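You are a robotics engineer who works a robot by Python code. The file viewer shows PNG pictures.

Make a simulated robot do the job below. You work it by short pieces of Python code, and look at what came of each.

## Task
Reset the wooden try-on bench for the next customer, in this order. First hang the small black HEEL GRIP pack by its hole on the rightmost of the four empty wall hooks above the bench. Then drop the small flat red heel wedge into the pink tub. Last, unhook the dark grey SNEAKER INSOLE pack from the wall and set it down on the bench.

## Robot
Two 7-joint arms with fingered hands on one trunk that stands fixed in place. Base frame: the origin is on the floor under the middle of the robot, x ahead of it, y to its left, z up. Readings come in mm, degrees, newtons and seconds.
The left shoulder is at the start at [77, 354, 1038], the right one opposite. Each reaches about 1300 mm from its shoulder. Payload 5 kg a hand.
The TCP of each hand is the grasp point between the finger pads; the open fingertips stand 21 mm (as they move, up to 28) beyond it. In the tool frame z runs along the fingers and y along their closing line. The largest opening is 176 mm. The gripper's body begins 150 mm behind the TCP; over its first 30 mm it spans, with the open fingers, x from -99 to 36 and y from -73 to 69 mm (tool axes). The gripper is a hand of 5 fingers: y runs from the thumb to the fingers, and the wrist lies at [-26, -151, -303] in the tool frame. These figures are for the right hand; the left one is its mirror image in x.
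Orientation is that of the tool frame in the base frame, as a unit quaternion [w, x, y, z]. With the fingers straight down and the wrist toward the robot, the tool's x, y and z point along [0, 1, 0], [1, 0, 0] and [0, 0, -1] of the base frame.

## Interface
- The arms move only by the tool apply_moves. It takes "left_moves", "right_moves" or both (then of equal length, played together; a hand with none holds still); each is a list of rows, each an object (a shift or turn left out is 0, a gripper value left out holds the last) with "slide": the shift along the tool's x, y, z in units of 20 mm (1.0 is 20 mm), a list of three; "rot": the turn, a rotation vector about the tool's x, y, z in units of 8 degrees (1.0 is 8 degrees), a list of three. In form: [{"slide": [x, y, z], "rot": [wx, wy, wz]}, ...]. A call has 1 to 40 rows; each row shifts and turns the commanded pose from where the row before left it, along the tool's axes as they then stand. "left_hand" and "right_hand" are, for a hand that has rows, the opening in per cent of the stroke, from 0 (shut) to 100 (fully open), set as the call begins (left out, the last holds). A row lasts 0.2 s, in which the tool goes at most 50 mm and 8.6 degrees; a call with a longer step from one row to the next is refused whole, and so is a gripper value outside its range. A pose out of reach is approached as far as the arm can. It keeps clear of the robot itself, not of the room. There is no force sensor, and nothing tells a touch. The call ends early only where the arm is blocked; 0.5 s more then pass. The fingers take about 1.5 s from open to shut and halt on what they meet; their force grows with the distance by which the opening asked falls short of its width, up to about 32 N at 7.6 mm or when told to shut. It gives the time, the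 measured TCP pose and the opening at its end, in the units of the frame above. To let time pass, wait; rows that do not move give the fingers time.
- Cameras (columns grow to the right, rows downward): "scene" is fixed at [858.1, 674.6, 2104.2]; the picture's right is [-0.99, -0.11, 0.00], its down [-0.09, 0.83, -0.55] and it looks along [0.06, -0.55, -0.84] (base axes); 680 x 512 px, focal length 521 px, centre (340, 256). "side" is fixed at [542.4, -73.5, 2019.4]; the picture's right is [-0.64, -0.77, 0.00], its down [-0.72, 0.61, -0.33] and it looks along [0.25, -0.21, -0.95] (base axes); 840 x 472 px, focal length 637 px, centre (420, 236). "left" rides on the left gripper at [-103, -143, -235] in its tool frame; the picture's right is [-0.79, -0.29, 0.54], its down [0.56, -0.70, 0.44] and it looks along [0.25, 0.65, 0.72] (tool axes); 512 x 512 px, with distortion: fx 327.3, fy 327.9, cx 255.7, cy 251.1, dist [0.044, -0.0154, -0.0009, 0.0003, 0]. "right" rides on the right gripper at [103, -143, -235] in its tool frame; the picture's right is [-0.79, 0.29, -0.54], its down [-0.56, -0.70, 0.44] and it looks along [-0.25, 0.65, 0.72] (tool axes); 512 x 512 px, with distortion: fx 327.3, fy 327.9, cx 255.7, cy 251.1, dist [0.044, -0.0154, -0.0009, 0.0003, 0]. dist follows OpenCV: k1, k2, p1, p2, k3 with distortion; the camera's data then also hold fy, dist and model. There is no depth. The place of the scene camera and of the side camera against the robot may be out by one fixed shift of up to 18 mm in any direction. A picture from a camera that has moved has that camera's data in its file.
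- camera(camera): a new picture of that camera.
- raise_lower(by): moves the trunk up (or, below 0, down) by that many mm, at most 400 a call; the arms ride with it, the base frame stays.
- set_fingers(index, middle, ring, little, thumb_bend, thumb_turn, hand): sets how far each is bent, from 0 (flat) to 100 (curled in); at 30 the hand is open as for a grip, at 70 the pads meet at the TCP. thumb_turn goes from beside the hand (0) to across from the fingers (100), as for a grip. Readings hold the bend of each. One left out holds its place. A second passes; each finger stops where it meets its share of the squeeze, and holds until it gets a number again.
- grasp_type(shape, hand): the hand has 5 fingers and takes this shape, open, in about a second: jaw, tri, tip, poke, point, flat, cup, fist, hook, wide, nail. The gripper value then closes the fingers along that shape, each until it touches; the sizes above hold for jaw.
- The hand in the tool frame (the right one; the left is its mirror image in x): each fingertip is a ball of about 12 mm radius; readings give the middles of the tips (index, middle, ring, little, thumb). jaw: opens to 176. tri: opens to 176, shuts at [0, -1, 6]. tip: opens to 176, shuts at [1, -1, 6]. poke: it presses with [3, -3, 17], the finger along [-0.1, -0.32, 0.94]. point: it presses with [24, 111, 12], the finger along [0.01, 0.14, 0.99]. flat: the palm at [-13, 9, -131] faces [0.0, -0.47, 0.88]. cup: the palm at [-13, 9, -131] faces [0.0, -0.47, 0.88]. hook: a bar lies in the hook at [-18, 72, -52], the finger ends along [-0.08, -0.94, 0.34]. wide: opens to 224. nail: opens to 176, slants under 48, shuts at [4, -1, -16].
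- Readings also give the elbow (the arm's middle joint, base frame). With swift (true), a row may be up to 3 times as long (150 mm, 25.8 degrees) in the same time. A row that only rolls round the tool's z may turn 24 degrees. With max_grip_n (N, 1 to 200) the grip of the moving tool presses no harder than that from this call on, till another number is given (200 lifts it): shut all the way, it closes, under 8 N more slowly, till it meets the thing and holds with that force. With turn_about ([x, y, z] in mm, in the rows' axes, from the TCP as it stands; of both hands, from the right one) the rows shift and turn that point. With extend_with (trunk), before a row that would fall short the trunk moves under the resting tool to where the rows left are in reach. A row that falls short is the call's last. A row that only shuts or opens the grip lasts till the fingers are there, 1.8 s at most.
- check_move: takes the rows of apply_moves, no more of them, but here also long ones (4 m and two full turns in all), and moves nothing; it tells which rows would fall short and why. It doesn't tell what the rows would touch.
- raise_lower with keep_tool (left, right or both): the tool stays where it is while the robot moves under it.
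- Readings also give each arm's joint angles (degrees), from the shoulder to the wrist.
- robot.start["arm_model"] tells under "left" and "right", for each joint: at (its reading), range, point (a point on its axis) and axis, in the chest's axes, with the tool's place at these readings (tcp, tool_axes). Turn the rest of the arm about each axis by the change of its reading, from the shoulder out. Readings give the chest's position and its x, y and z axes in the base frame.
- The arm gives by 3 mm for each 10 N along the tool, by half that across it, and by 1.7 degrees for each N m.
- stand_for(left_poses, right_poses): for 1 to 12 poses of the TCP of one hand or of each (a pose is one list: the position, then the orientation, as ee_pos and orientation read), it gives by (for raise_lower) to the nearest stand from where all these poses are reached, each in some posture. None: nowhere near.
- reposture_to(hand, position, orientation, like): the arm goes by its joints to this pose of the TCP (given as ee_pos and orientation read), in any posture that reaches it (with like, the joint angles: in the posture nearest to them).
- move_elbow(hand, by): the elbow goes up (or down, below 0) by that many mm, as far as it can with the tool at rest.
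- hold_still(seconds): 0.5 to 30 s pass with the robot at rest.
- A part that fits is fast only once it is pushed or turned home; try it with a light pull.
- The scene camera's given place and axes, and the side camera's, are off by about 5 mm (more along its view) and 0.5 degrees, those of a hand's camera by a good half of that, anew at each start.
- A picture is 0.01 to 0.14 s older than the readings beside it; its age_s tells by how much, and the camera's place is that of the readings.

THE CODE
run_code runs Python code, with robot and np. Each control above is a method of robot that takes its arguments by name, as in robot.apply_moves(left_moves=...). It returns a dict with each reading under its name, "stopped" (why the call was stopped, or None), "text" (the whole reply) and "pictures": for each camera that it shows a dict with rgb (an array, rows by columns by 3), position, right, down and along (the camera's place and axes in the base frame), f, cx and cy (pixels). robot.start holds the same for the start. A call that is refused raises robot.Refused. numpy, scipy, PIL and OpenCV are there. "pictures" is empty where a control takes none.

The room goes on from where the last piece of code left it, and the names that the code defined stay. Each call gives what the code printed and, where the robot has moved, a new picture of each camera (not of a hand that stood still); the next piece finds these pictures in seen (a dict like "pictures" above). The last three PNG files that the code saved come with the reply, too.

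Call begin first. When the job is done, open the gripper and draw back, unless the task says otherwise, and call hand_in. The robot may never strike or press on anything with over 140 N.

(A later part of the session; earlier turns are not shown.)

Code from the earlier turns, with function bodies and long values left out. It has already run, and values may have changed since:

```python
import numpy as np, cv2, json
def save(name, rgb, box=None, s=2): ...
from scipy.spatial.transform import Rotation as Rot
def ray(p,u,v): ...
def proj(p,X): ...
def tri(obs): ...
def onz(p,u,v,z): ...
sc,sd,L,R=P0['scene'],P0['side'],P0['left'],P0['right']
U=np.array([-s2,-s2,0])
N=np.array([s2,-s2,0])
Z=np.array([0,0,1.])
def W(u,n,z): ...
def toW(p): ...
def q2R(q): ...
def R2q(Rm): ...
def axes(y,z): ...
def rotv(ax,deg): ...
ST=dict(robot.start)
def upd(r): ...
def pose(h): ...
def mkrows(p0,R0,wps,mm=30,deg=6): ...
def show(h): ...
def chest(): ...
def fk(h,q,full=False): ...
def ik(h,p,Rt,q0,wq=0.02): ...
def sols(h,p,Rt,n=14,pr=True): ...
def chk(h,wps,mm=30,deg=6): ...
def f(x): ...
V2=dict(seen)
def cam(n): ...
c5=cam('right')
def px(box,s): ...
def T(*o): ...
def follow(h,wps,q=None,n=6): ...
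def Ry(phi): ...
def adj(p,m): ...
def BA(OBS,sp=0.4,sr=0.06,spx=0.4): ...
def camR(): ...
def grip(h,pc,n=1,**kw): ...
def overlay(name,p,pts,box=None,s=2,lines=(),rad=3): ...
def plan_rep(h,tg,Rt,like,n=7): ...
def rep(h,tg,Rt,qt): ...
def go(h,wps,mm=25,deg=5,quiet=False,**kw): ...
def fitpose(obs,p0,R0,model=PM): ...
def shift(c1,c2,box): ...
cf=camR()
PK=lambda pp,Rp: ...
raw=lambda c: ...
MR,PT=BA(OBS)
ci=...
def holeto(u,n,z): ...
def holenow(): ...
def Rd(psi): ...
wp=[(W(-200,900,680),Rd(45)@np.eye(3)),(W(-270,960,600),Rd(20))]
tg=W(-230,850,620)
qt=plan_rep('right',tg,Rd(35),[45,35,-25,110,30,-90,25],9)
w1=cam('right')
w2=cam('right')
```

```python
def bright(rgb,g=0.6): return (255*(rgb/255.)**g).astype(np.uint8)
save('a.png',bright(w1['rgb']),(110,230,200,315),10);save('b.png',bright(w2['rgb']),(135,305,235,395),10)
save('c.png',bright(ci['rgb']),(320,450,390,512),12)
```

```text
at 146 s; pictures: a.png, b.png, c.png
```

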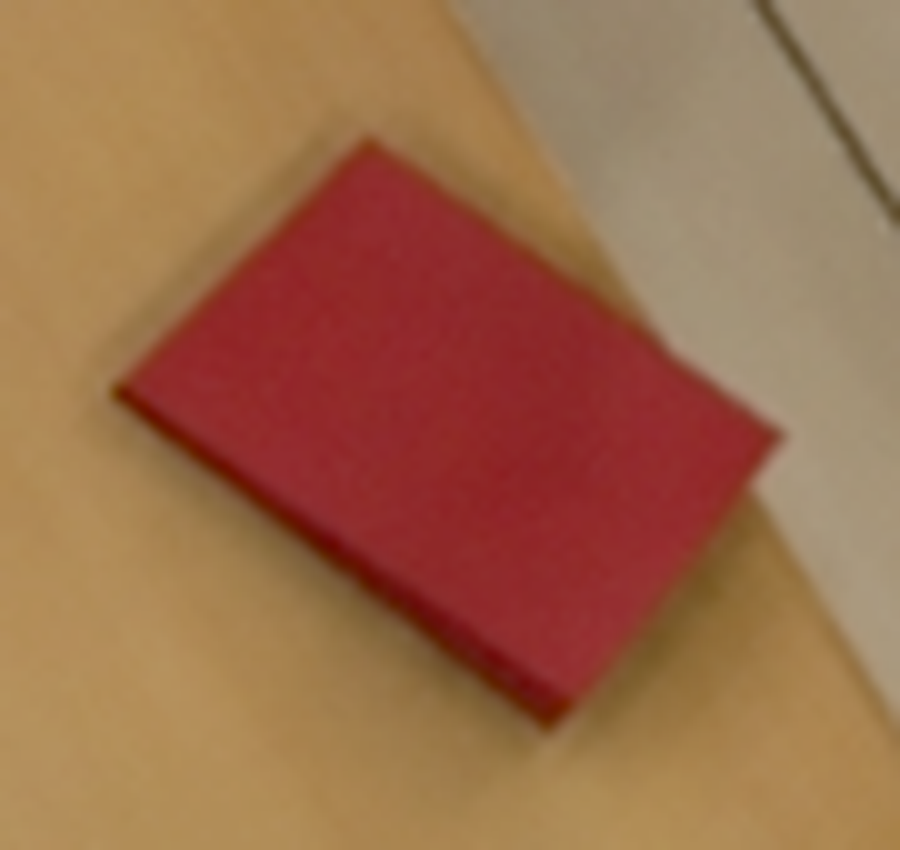

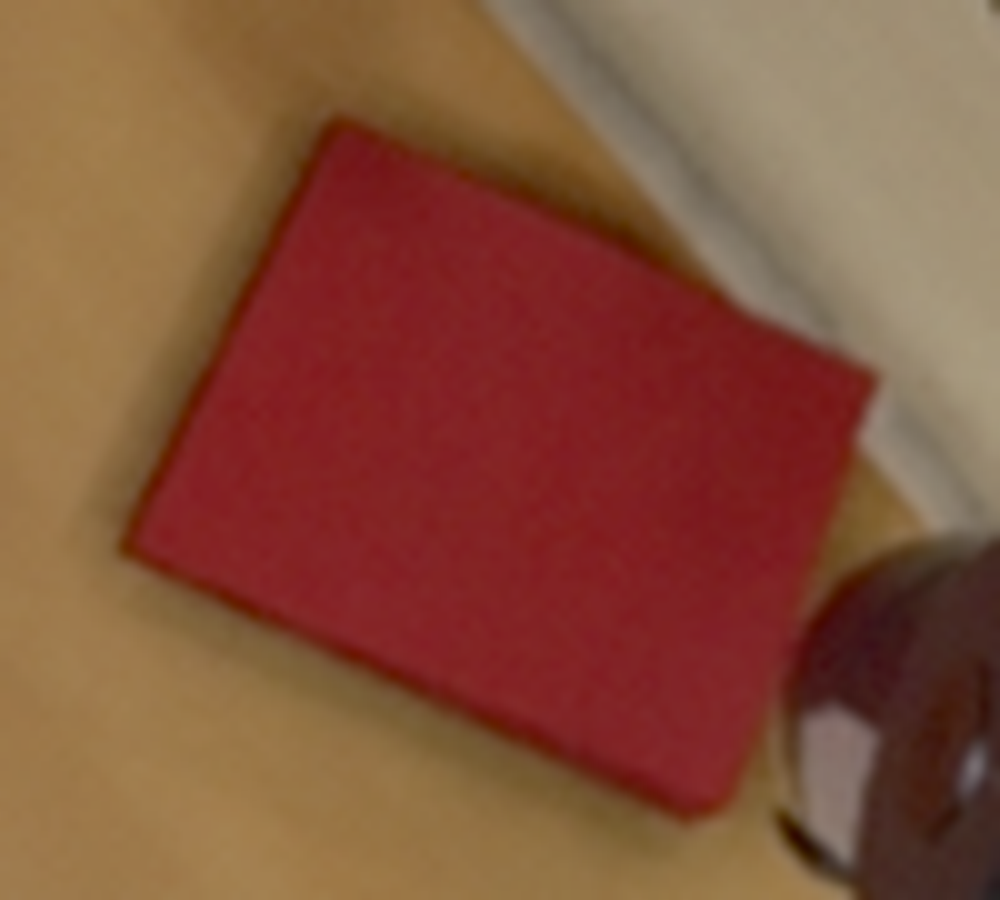

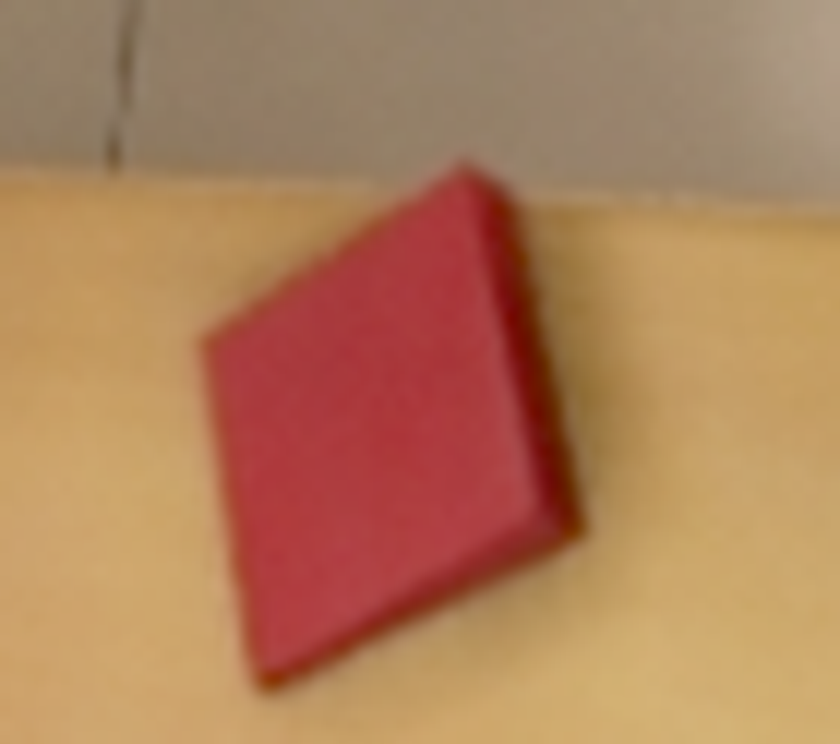

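```python
A1,A2=adj(w1,MR),adj(w2,MR);a1=px((110,230),10);a2=px((135,305),10);a3=px((320,450),12)
WG={}
for k,x,y,z in [('thin far',(369,133),(335,112),(200,342)),('thin near top',(122,380),(128,540),(257,675)),('thin near low',(108,393),(118,552),(265,695)),('thick far',(790,434),(882,374),(467,157)),('thick near top',(577,700),(728,803),(541,510)),('thick near low',(550,735),(688,826),(588,535))]:
    WG[k],er=tri([(A1,*a1(*x)),(A2,*a2(*y)),(ci,*a3(*z))]);print(k,toW(WG[k]),er)
print('bench edge',[toW(onz(A2,*p_,450)) for p_ in [(106,215),(183,305),(230,361),(325,475)]])
print('tub rim far right',T((A2,173,24),(adj(V2['right'],MR),264,134),(adj(R,MR),84,133)))
print('tub rim near right',T((adj(V2['right'],MR),161,75),(adj(c5,MR),297,72),(cf,86,359)))
r=upd(robot.grasp_type(shape='nail',hand='right'));print(ST['right_fingertips'],ST['right_opening'])
for pc_ in (40,32,27,23): grip('right',pc_)
```

```text
thin far [-385.1  983.6  455.2] [0.4, 0.3, 0.3]
thin near top [-368.5  944.3  454. ] [0.1, 0.1, 0.2]
thin near low [-368.1  943.   452.7] [0.2, 0.4, 0.2]
thick far [-329.8 1006.6  461. ] [0.2, 0.1, 0.2]
thick near top [-313.6  966.3  460.5] [0.1, 0.4, 0.3]
thick near low [-313.   965.9  452. ] [0.3, 0.2, 0.1]
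bench edge [array([-503.5, 1006.5,  450. ]), array([-383.8, 1005.8,  450. ]), array([-308.9, 1005.1,  450. ]), array([-157.6, 1003.9,  450. ])]
tub rim far right (array([-489.8,  978.3,  669.9]), [2.0, 2.2, 1.9])
tub rim near right (array([-341.5,  733.6,  711.3]), [24.3, 24.3, 44.0])
[[-0.3, 96.7, 5.6], [-15.5, -6.6, -74.7], [-44.0, -12.2, -96.2], [-64.1, -15.4, -107.7], [0.0, -100.2, 3.9]] 165.5
open 71.0 [[-0.1, 48.1, 6.4], [-14.8, -7.2, -81.8], [-43.8, -12.1, -96.2], [-62.8, -15.3, -108.8], [-0.4, -49.8, 5.3]] [54.0, 93.0, 95.0, 96.0, 55.0, 100.0]
open 56.8 [[1.1, 37.5, -7.8], [-15.4, -6.0, -84.4], [-44.2, -11.8, -98.7], [-63.5, -13.4, -110.4], [-0.2, -39.7, -6.9]] [65.0, 94.0, 96.0, 97.0, 48.0, 100.0]
open 46.2 [[2.4, 35.0, -14.5], [-15.1, -7.4, -83.4], [-43.5, -12.0, -96.8], [-63.1, -13.0, -107.8], [1.7, -37.5, -14.9]] [69.0, 93.0, 95.0, 96.0, 35.0, 100.0]
open 40.1 [[2.8, 32.6, -15.1], [-14.4, -6.4, -82.3], [-44.5, -12.2, -96.6], [-63.8, -14.2, -107.7], [3.0, -33.9, -16.3]] [70.0, 93.0, 95.0, 96.0, 35.0, 100.0]
at 153 s; pictures: scene, right, side
```

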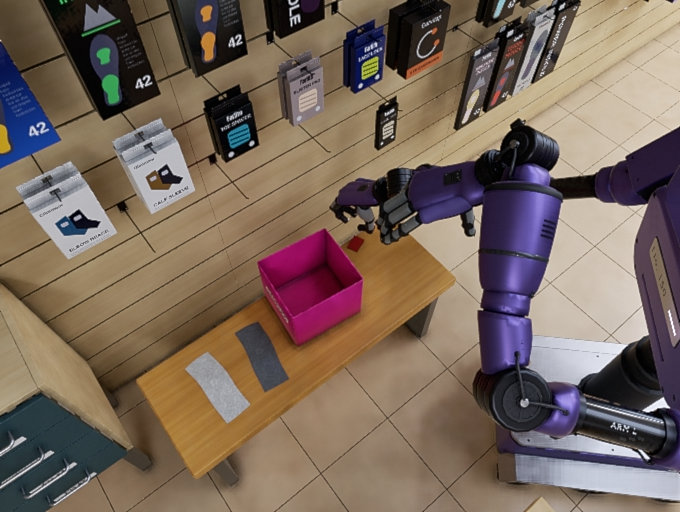

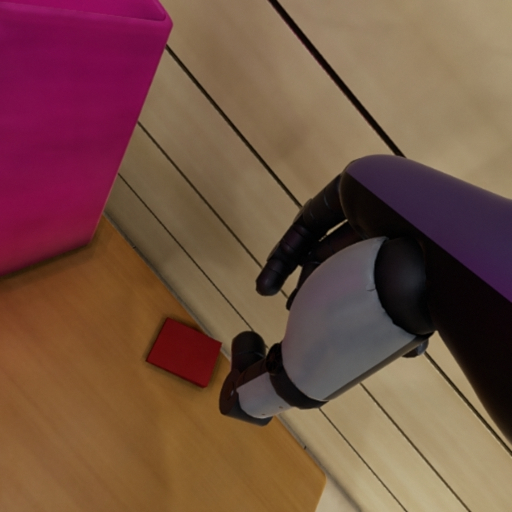

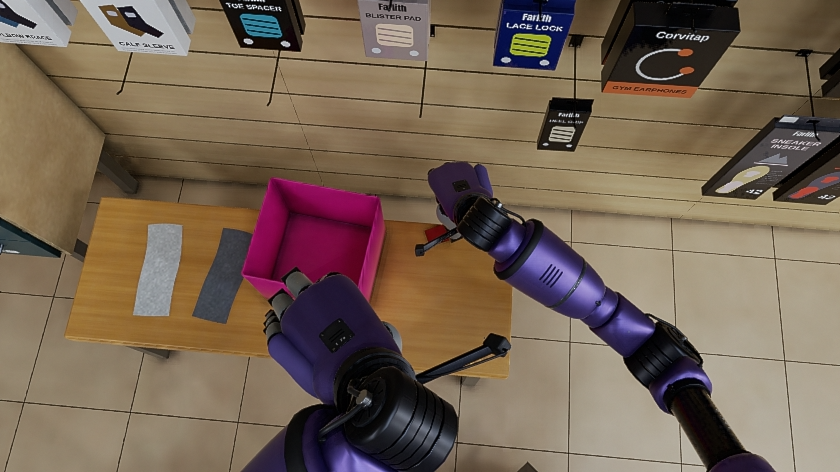

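```python
Rw=Rd(22.2)
wc=W(-349.2,975.2,0)+rotv(Z,22.2)@U*5
grip('right',29.5)
ft=np.array(ST['right_fingertips']);mid=(ft[0]+ft[4])/2;print(mid)
def wpos(z): return wc-Rw[:,0]*mid[0]-Rw[:,1]*mid[1]+Z*z
go('right',[(wpos(490),Rw),(wpos(470),Rw)],mm=10)
cm=camR();p,Rc=pose('right')
tips=[p+Rc@ft[0],p+Rc@ft[4]]
cm2=dict(cm);cm2['rgb']=bright(cm['rgb'])
overlay('a.png',cm2,np.array(list(WG.values())+tips+[np.r_[t[:2],451] for t in tips]),(170,250,330,410),6)
```

```text
open 52.2 [[1.6, 38.2, -10.8], [-14.4, -6.4, -82.3], [-44.5, -12.2, -96.6], [-63.8, -14.2, -107.7], [2.0, -39.6, -14.1]] [65.0, 93.0, 95.0, 96.0, 47.0, 100.0]
[  1.8   -0.7  -12.45]
right t 155.6 W [-344.9  979.2  468.9] x [-0.926 -0.379  0.   ] y [-0.379  0.926  0.   ] z [ 0.  0. -1.] open 51.9 q [45.5, 25.3, -23.5, 87.1, 9.7, -79.8, 42.0] elbowW [141.6 639.6 670.8]
  err W [ 1.8 -0.8  1.1] deg 0.05
at 156 s; pictures: scene, right, side, a.png
```

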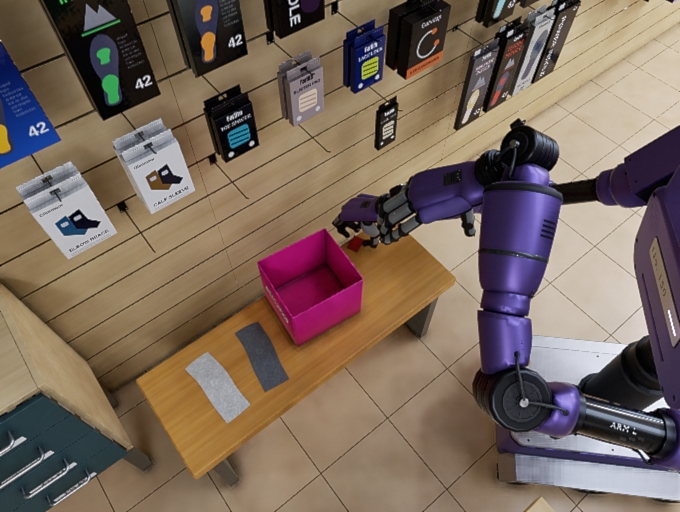

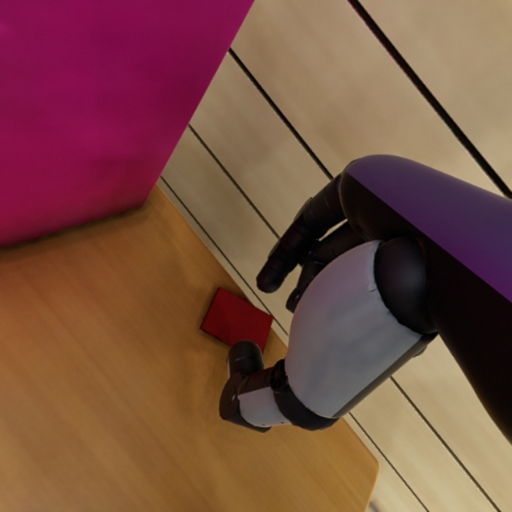

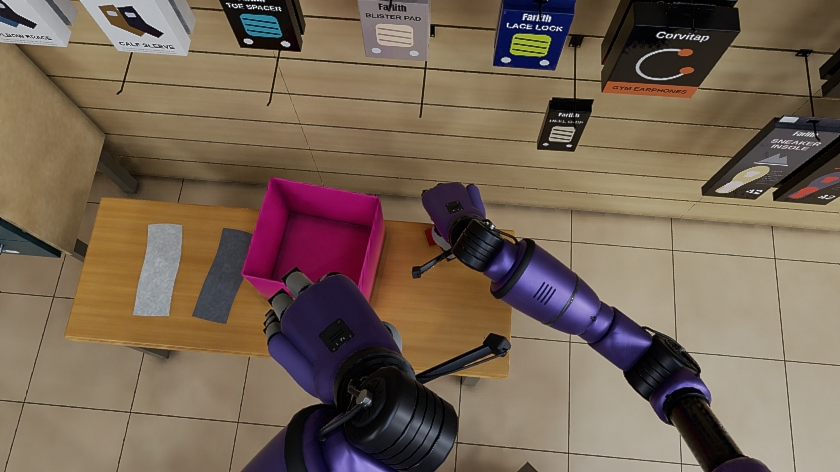

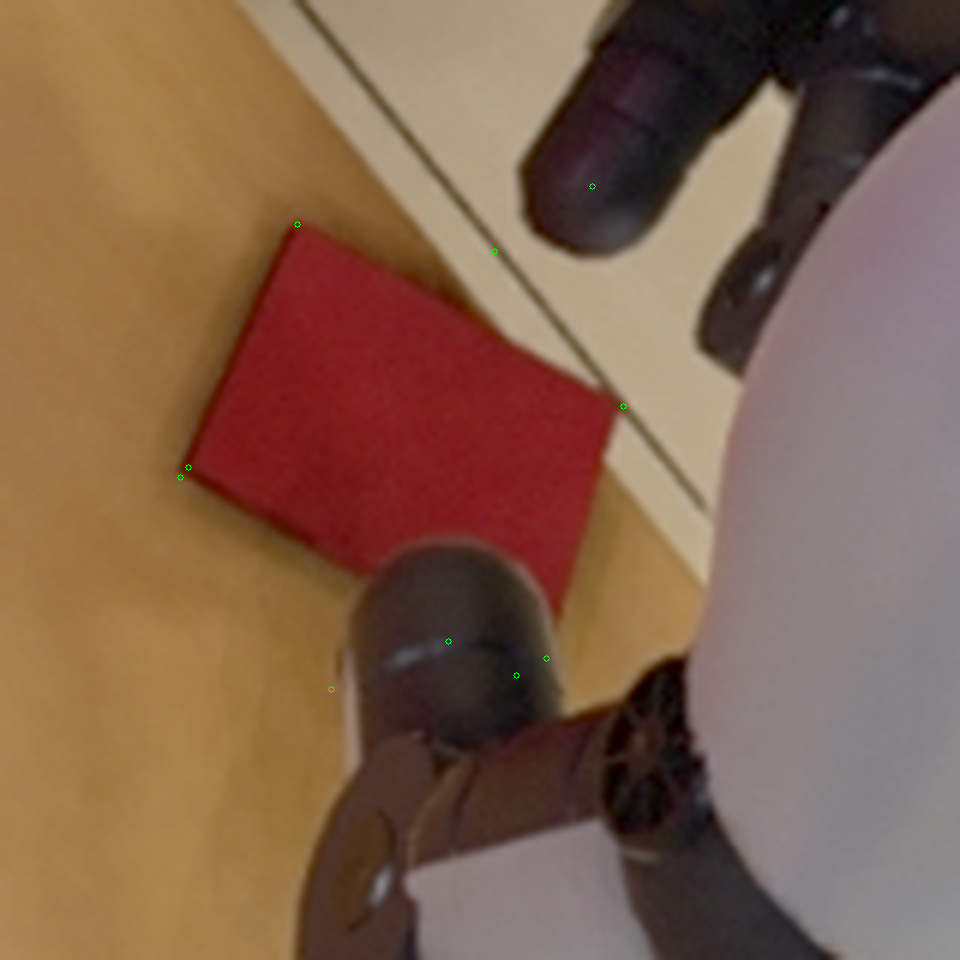

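```python
wc=wc+U*1.5-N*1.2
for z in (459,456,454,452.5,451):
    go('right',[(wpos(z),Rw)],mm=4,quiet=True);p,Rc=pose('right')
    print(z,toW(p),toW(wpos(z)-p),np.degrees(Rot.from_matrix(Rw.T@Rc).as_rotvec()).round(2),ST['right_fingertips'][0],ST['right_fingertips'][4],ST['right_opening'])
    if p[2]-z>1.0: break
cm=camR();cm2=dict(cm);cm2['rgb']=bright(cm['rgb'])
overlay('a.png',cm2,np.array(list(WG.values())),(170,250,330,410),6)
```

```text
459 [-342.4  977.8  459.2] [ 0.7 -0.6 -0.2] [0.   0.   0.04] [1.6, 38.2, -10.8] [2.3, -40.5, -13.6] 51.9
456 [-342.2  976.7  455. ] [0.5 0.5 1. ] [0.   0.   0.04] [1.6, 38.2, -10.8] [2.3, -40.5, -13.6] 51.9
454 [-341.9  977.2  453.8] [0.2 0.1 0.2] [0.   0.   0.04] [1.6, 38.2, -10.8] [2.3, -40.5, -13.6] 52.0
452.5 [-342.1  977.5  453.3] [ 0.4 -0.3 -0.8] [-0.16  0.03  0.2 ] [1.6, 38.2, -10.8] [2.3, -40.5, -13.6] 51.9
451 [-343.1  977.4  452.1] [ 1.4 -0.1 -1.1] [-0.22  0.13  0.04] [2.2, 38.0, -11.6] [2.3, -40.5, -13.6] 51.5
at 159 s; pictures: scene, right, side, a.png
```

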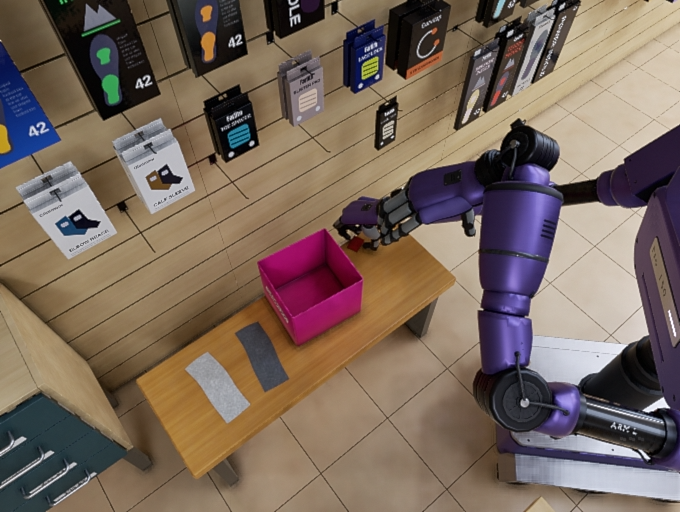

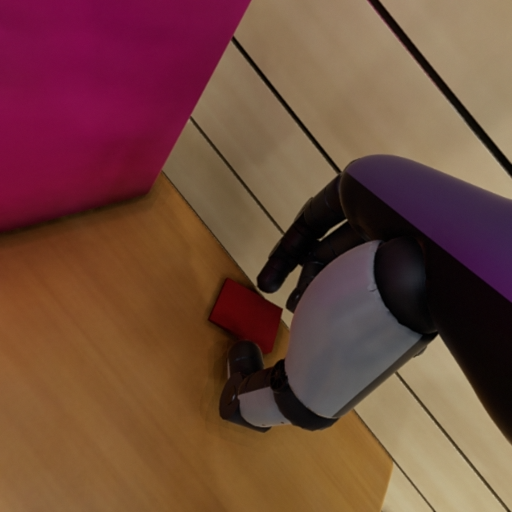

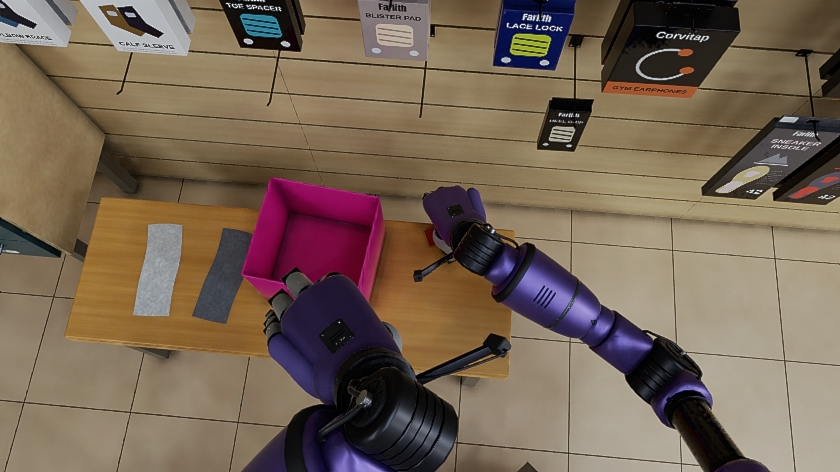

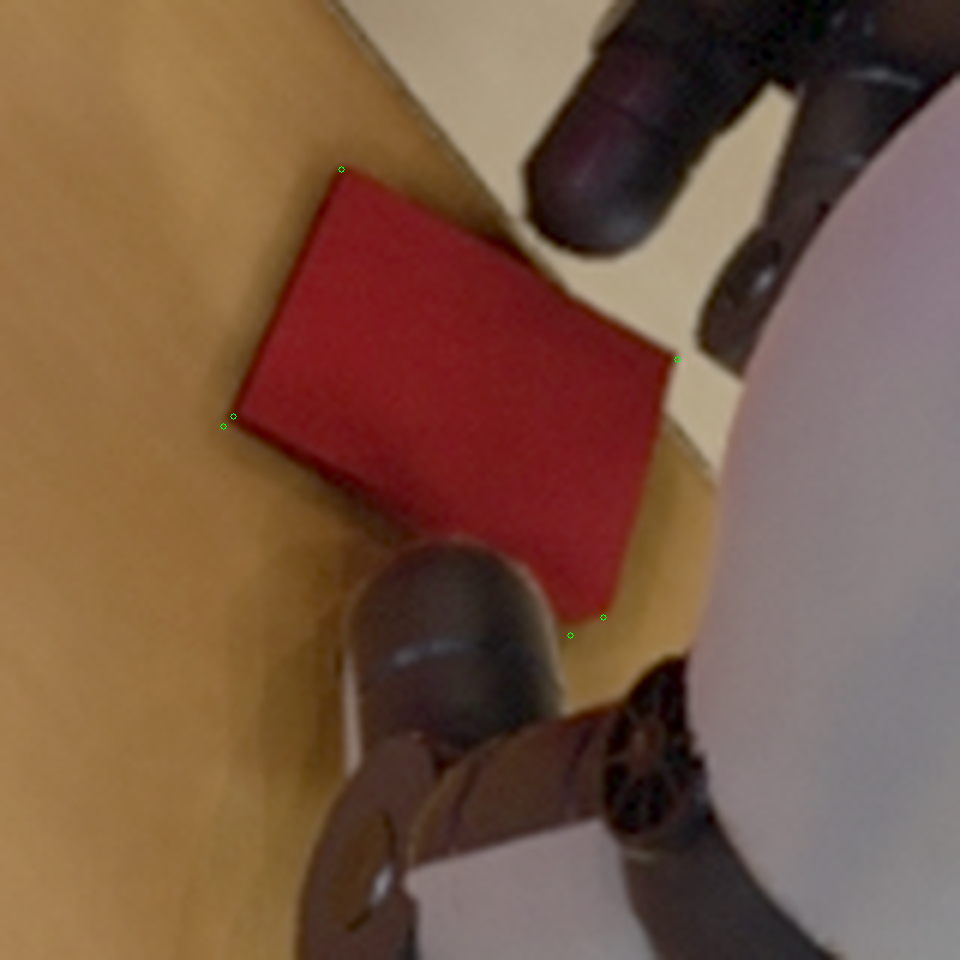

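```python
go('right',[(wpos(449.5),Rw)],mm=0.8,right_hand=20,max_grip_n=5)
grip('right',20,n=4)
show('right')
cn=camR();cm2=dict(cn);cm2['rgb']=bright(cn['rgb'])
overlay('a.png',cm2,np.array(list(WG.values())),(170,250,330,410),6)
```

```text
right t 161.0 W [-341.6  977.3  449.8] x [-0.927 -0.375  0.002] y [-0.375  0.927  0.001] z [-0.002  0.    -1.   ] open 33.8 q [44.3, 25.1, -23.6, 86.2, 9.0, -77.8, 42.4] elbowW [148.6 631.6 666.6]
  err W [-0.1 -0.1 -0.3] deg 0.23
open 33.8 [[2.7, 27.7, -15.9], [-15.1, -6.6, -85.9], [-43.6, -12.0, -99.2], [-62.7, -13.6, -110.3], [2.8, -33.5, -17.2]] [71.0, 94.0, 96.0, 97.0, 35.0, 100.0]
right t 162.1 W [-341.5  977.4  449.8] x [-0.927 -0.375  0.001] y [-0.375  0.927  0.003] z [-0.002  0.002 -1.   ] open 33.8 q [44.3, 25.1, -23.6, 86.2, 8.9, -77.8, 42.4] elbowW [148.6 631.6 666.6]
at 162 s; pictures: scene, right, side, a.png
```

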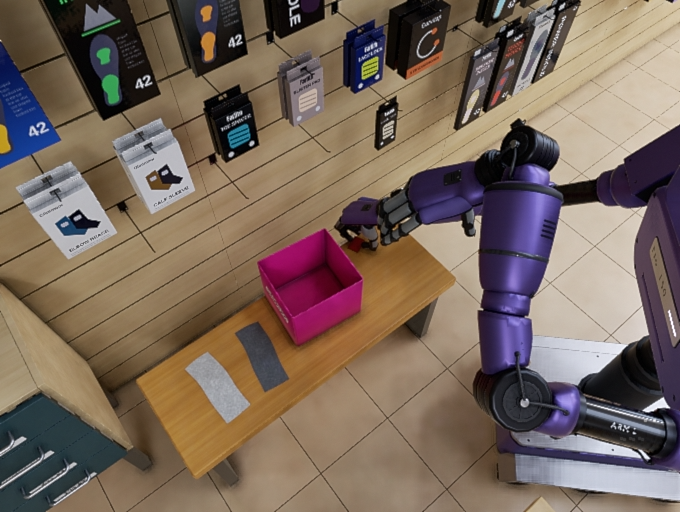

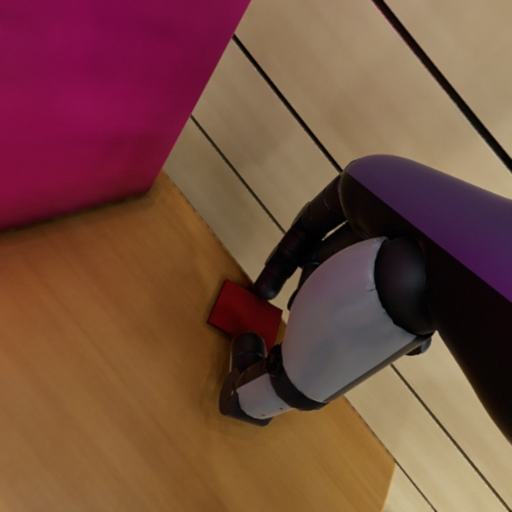

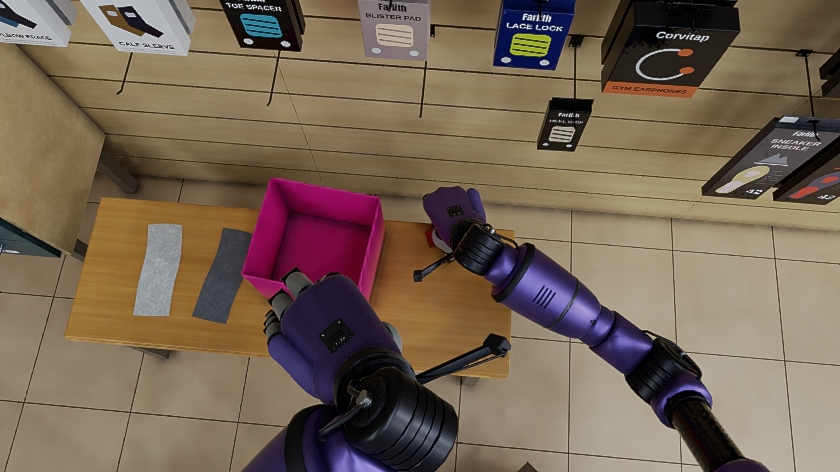

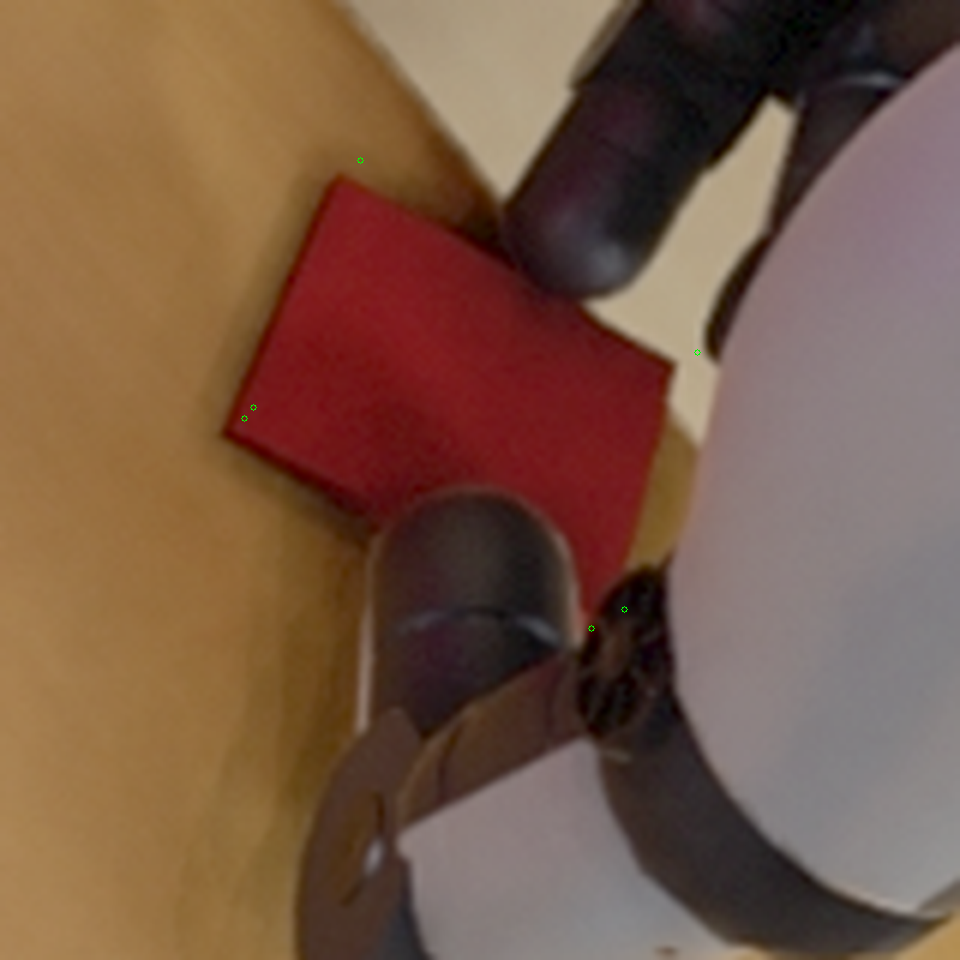

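```python
grip('right',12,n=4,max_grip_n=5)
co=camR();print(shift(cn,co,(200,270,255,335)))
go('right',[(wpos(457),Rw)],mm=4)
cp_=camR();print(shift(co,cp_,(200,270,255,335)),ST['right_fingertips'])
save('a.png',bright(co['rgb']),(170,250,330,410),6);save('b.png',bright(cp_['rgb']),(170,250,330,410),6)
```

```text
open 33.4 [[2.6, 26.7, -15.1], [-15.3, -4.9, -98.7], [-44.3, -9.8, -110.6], [-63.8, -11.4, -121.1], [2.8, -33.5, -17.2]] [71.0, 99.0, 100.0, 100.0, 35.0, 100.0]
(array([ 0.11, -0.03], dtype=float32), 0.999)
right t 164.1 W [-341.9  978.   456. ] x [-0.926 -0.377  0.   ] y [-0.377  0.926  0.   ] z [ 0.  0. -1.] open 33.0 q [44.9, 25.7, -24.3, 86.6, 9.8, -78.4, 42.8] elbowW [149.3 640.6 669. ]
  err W [ 0.2 -0.8  1. ] deg 0.04
(array([-4.04,  3.42], dtype=float32), 0.956) [[4.3, 28.7, -14.2], [-14.6, -4.5, -100.1], [-43.8, -8.6, -111.6], [-63.8, -11.4, -121.1], [2.8, -33.5, -17.2]]
at 164 s; pictures: scene, right, side, a.png, b.png
```

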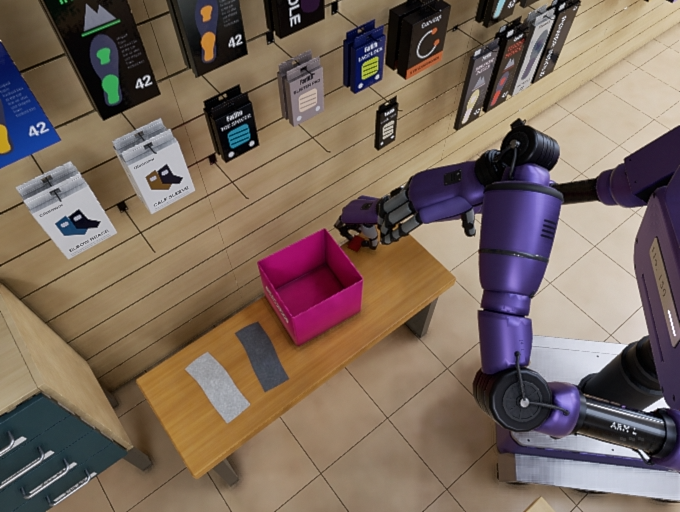

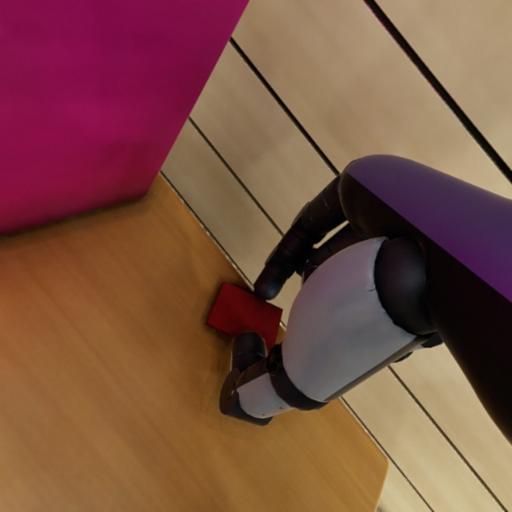

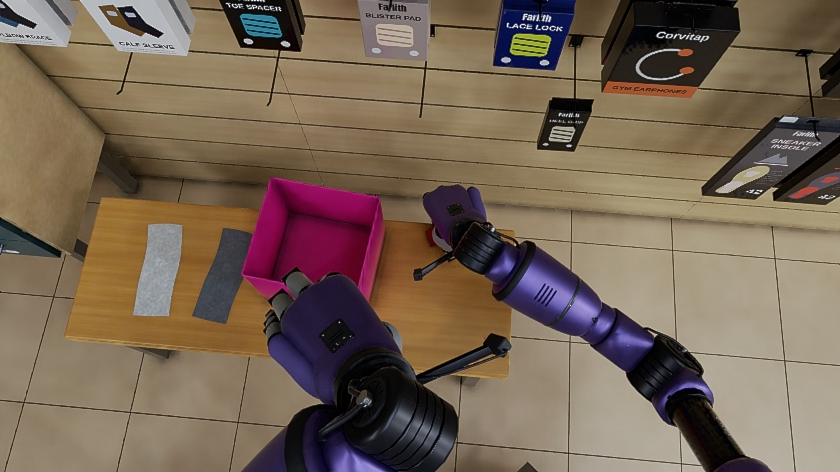

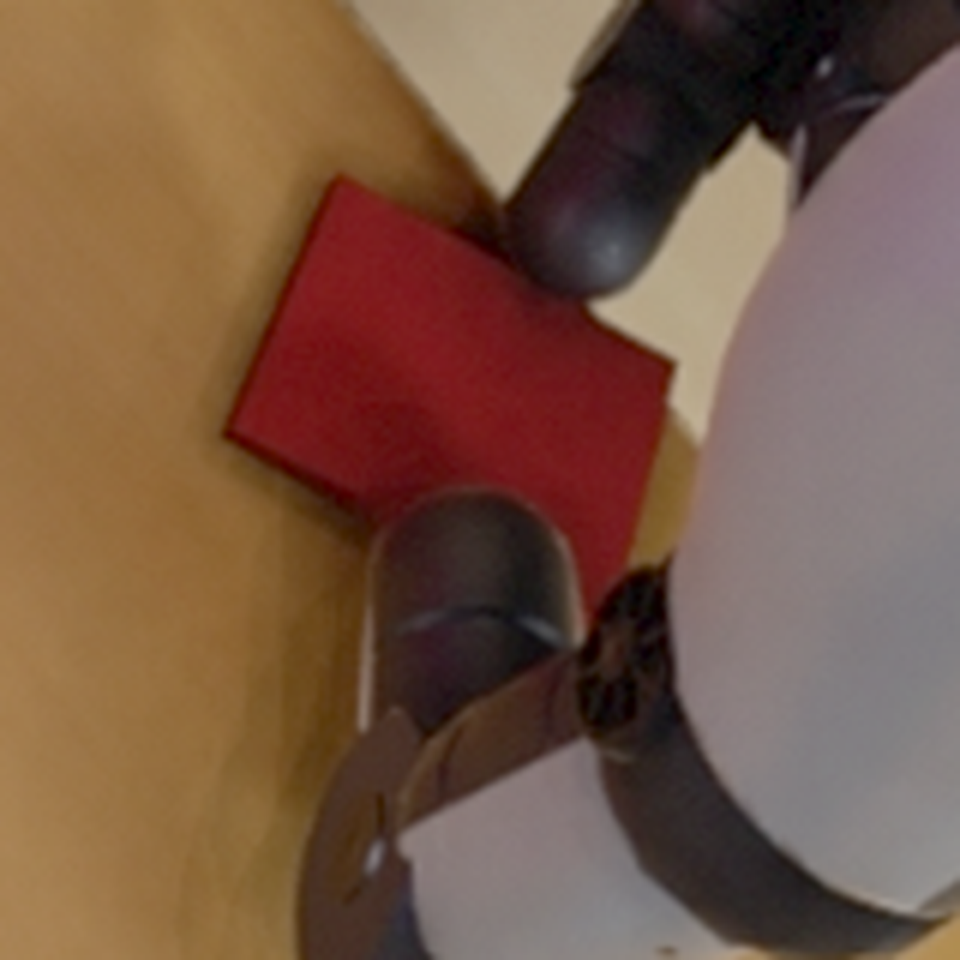

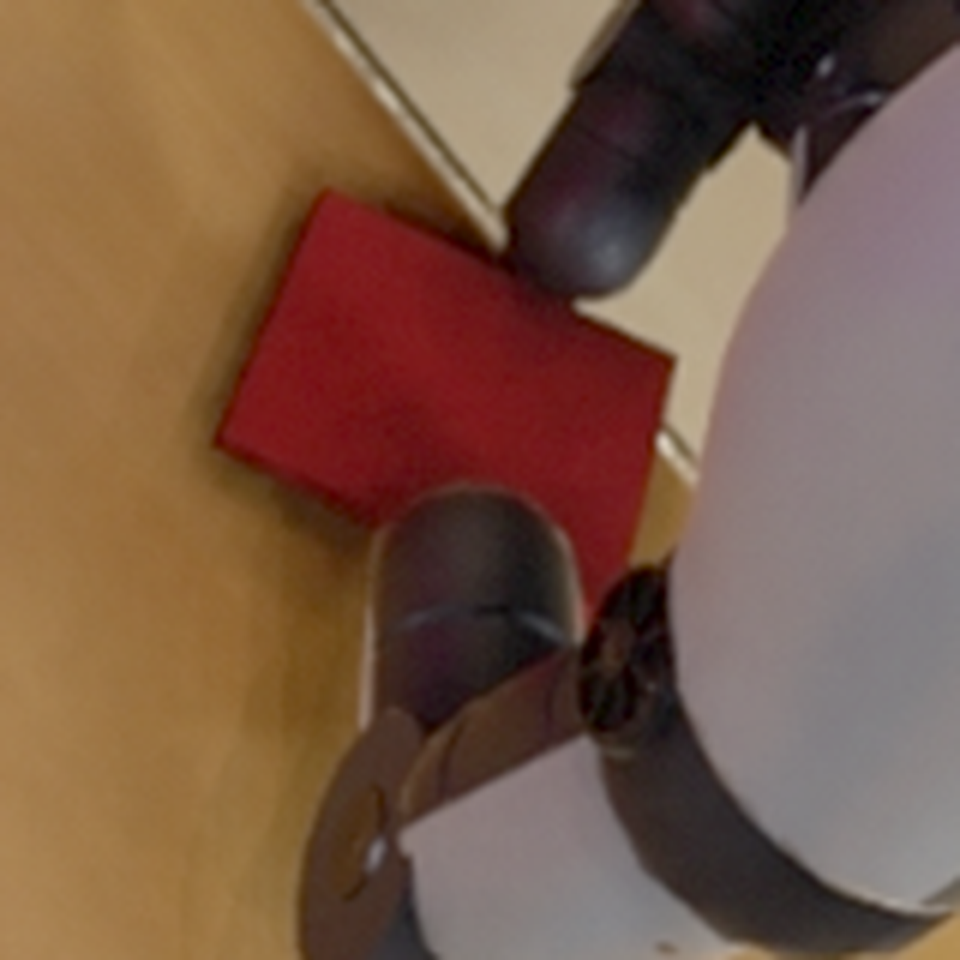

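```python
go('right',[(W(-335,880,459),Rw)],mm=10)
q1=camR()
go('right',[(W(-335,880,480),Rw)],mm=6)
q2=camR()
r=upd(robot.hold_still(seconds=4))
q3=camR()
def redstat(c):
    im=c['rgb'].astype(float);m=(im[...,0]>2.6*im[...,1])&(im[...,0]>2.6*im[...,2])&(im[...,0]>30)
    m[:255]=False;m[380:]=False;m[:,:180]=False;m[:,310:]=False
    ys,xs=np.nonzero(m);return m.sum(),xs.mean().round(2),ys.mean().round(2),xs.min(),xs.max(),ys.min()
for c in (co,cp_,q1,q2,q3): print(redstat(c))
print(ST['right_opening'],ST['right_fingertips'])
save('a.png',bright(q3['rgb']),(170,250,330,410),6)
save('b.png',cam('scene')['rgb'],(320,190,440,290),8)
```

```text
right t 166.4 W [-336.2  879.4  458.4] x [-0.927 -0.375  0.   ] y [-0.375  0.927  0.007] z [-0.003  0.007 -1.   ] open 32.8 q [38.2, 24.6, -25.7, 99.7, 4.9, -85.7, 48.0] elbowW [171.  598.6 635.1]
  err W [1.2 0.6 0.6] deg 0.46
right t 167.6 W [-335.5  880.1  480.2] x [-0.926 -0.377  0.   ] y [-0.377  0.926  0.   ] z [ 0.  0. -1.] open 32.8 q [39.3, 24.7, -25.1, 100.9, 5.9, -87.9, 47.2] elbowW [170.5 606.5 640.9]
  err W [ 0.5 -0.1 -0.2] deg 0.04
(np.int64(2976), np.float64(244.38), np.float64(312.99), np.int64(207), np.int64(281), np.int64(275))
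(np.int64(3023), np.float64(242.69), np.float64(314.09), np.int64(205), np.int64(281), np.int64(281))
(np.int64(3045), np.float64(242.66), np.float64(314.13), np.int64(204), np.int64(300), np.int64(272))
(np.int64(2954), np.float64(243.07), np.float64(314.35), np.int64(204), np.int64(281), np.int64(266))
(np.int64(2954), np.float64(242.97), np.float64(314.39), np.int64(204), np.int64(281), np.int64(266))
32.8 [[4.3, 28.7, -14.2], [-14.9, -5.6, -100.1], [-43.8, -8.6, -111.6], [-63.8, -11.4, -121.1], [2.8, -33.5, -17.2]]
at 172 s; pictures: scene, right, side, a.png, b.png
```

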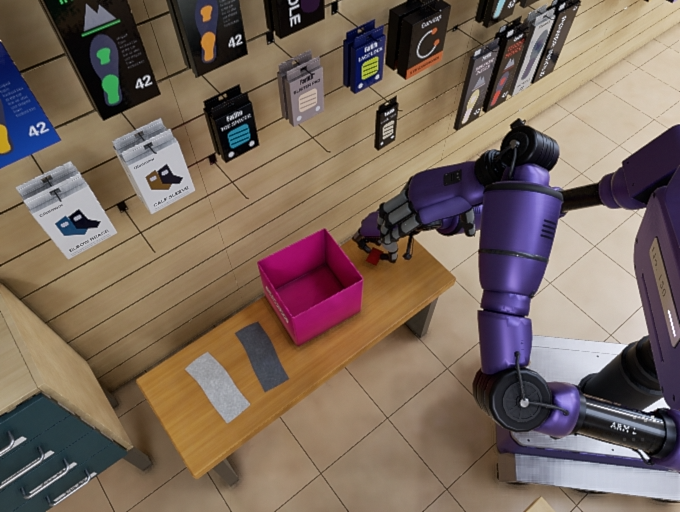

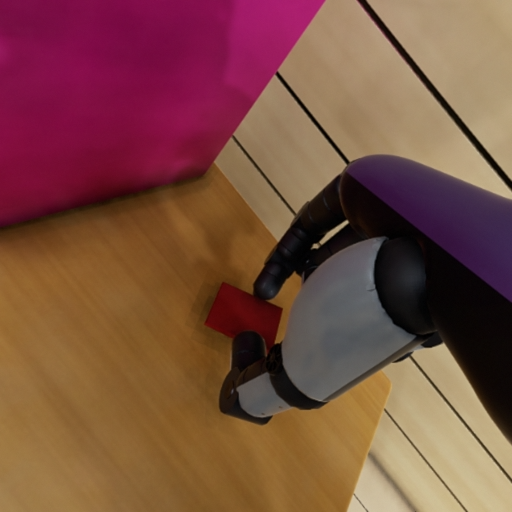

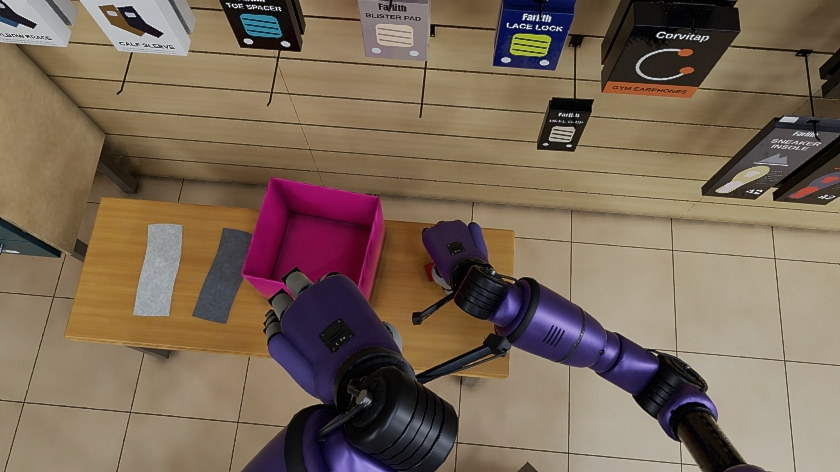

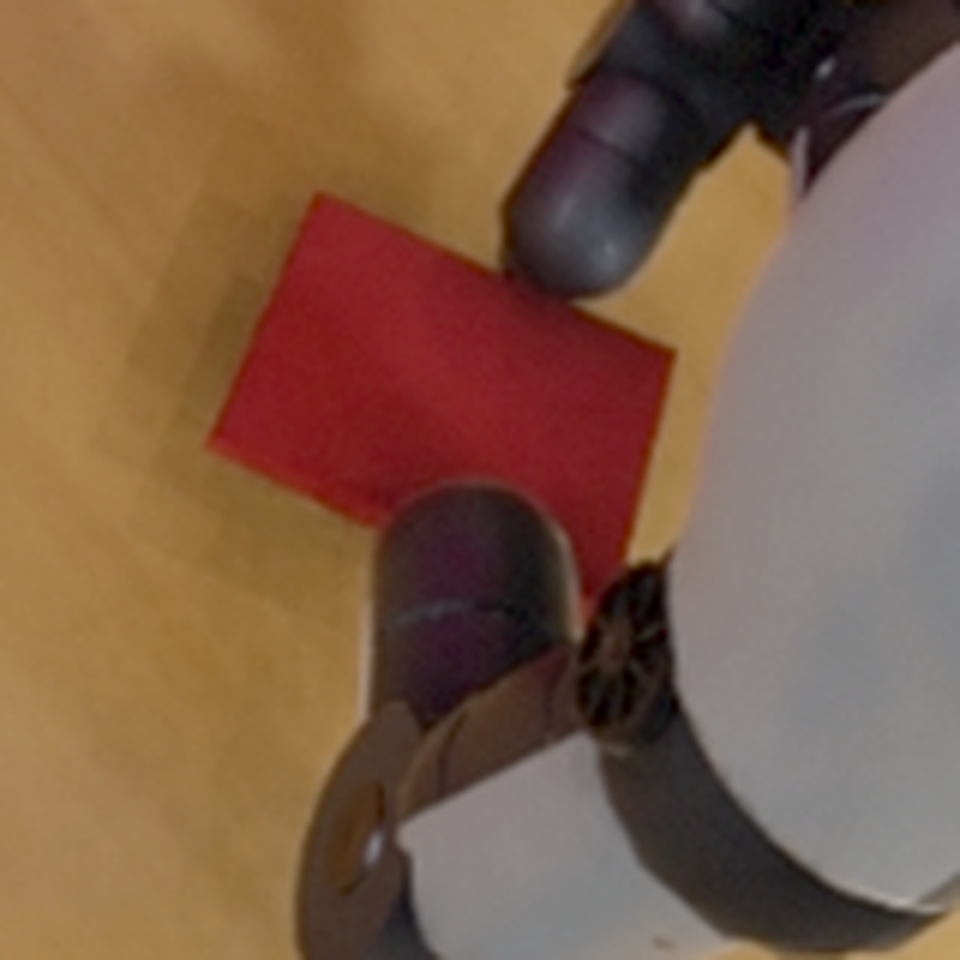

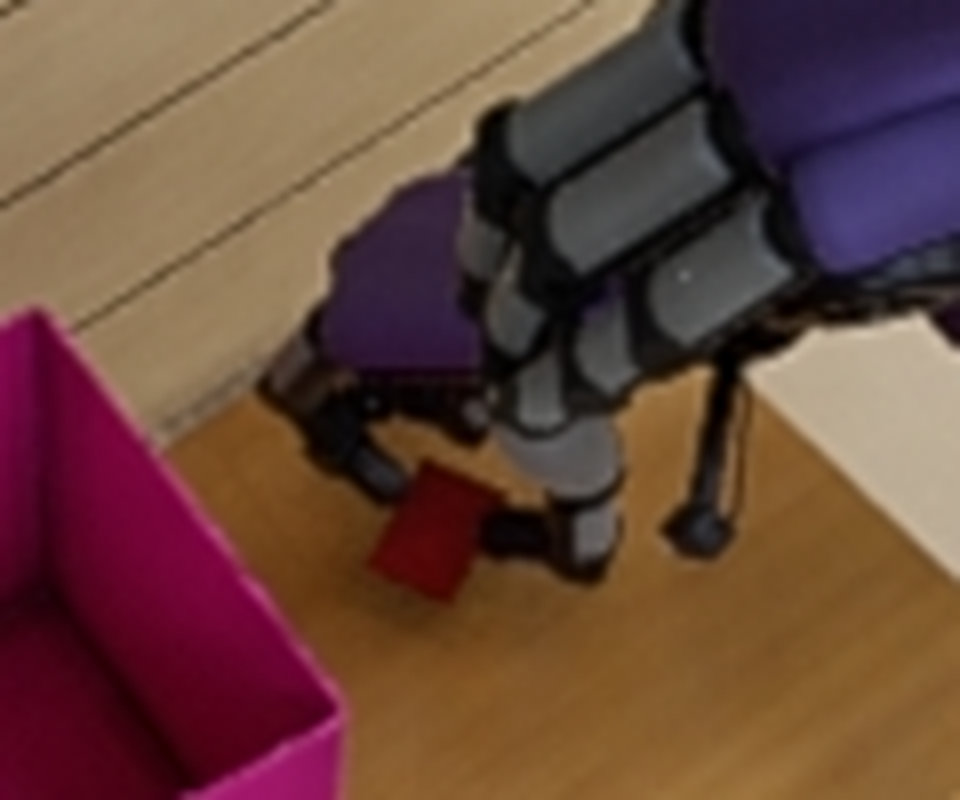

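```python
wp=[(W(-335,870,620),Rd(45)),(W(-350,870,735),Rd(70)),(W(-625,878,735),Rd(80))]
r=chk('right',wp+[(W(-625,878,660),Rd(80))])
q=follow('right',wp)
if 'every row' in r['text']:
    go('right',wp[:2],mm=15,deg=3)
    print(redstat(camR()))
```

```text
23 rows: every row is in reach
[-335.  870.  620.] [ 47.  31. -22. 106.  27. -90.  27.] e 0.0 elb [177. 670. 695.] wr [-210.  782.  923.]
[-350.  870.  735.] [ 58.  33. -20. 101.  48. -93.   4.] e 0.0 elb [150. 720. 761.] wr [-199.  843. 1038.]
[-625.  878.  735.] [ 80.  10. -31.  57.  44. -79. -13.] e 0.0 elb [-86. 685. 872.] wr [-472.  878. 1038.]
right t 176.5 W [-348.8  870.2  734. ] x [-0.344 -0.939 -0.001] y [-0.939  0.344  0.003] z [-0.002  0.002 -1.   ] open 32.8 q [57.9, 34.1, -19.7, 103.6, 49.1, -93.2, 5.2] elbowW [158.9 724.1 764.1]
  err W [-1.2 -0.2  1. ] deg 0.19
(np.int64(2962), np.float64(241.21), np.float64(314.46), np.int64(180), np.int64(281), np.int64(284))
at 177 s; pictures: scene, right, side
```

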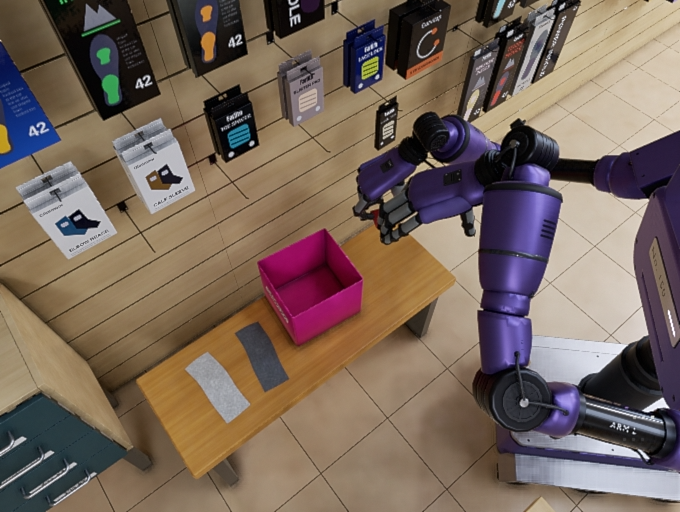

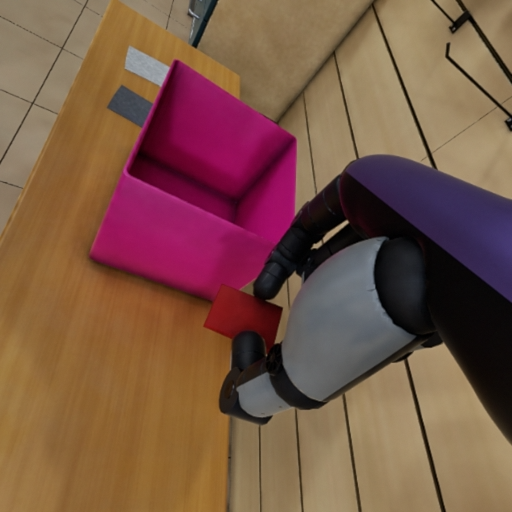

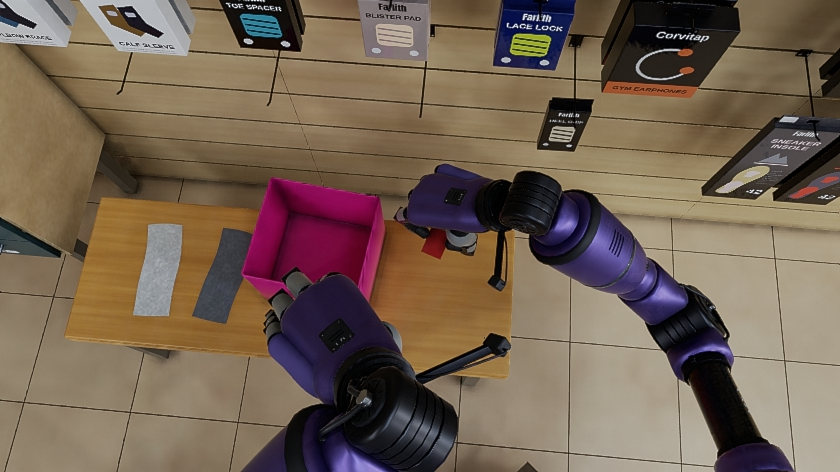

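```python
ct=camR()
cs_=[toW(onz(ct,*p_,670)) for p_ in [(124,175),(176,59),(297,138)]];print(cs_)
ctr=(cs_[0]+cs_[2])/2;print(ctr)
assert np.linalg.norm(ctr[:2]-np.array([-625,878]))<25
go('right',[(W(ctr[0],ctr[1],730),Rd(80)),(W(ctr[0],ctr[1],645),Rd(80))],mm=15,deg=3)
```

```text
[array([-511.8,  744.9,  670. ]), array([-768.2,  773.9,  670. ]), array([-743.2, 1009.3,  670. ])]
[-627.5  877.1  670. ]
right t 182.0 W [-628.1  876.1  644.3] x [-0.168 -0.986 -0.003] y [-0.986  0.168  0.004] z [-0.003  0.003 -1.   ] open 32.8 q [74.0, 10.9, -31.9, 59.4, 43.2, -73.9, -13.2] elbowW [-67.2 673.4 824.7]
  err W [0.6 1.  0.7] deg 0.42
at 182 s; pictures: scene, right, side
```

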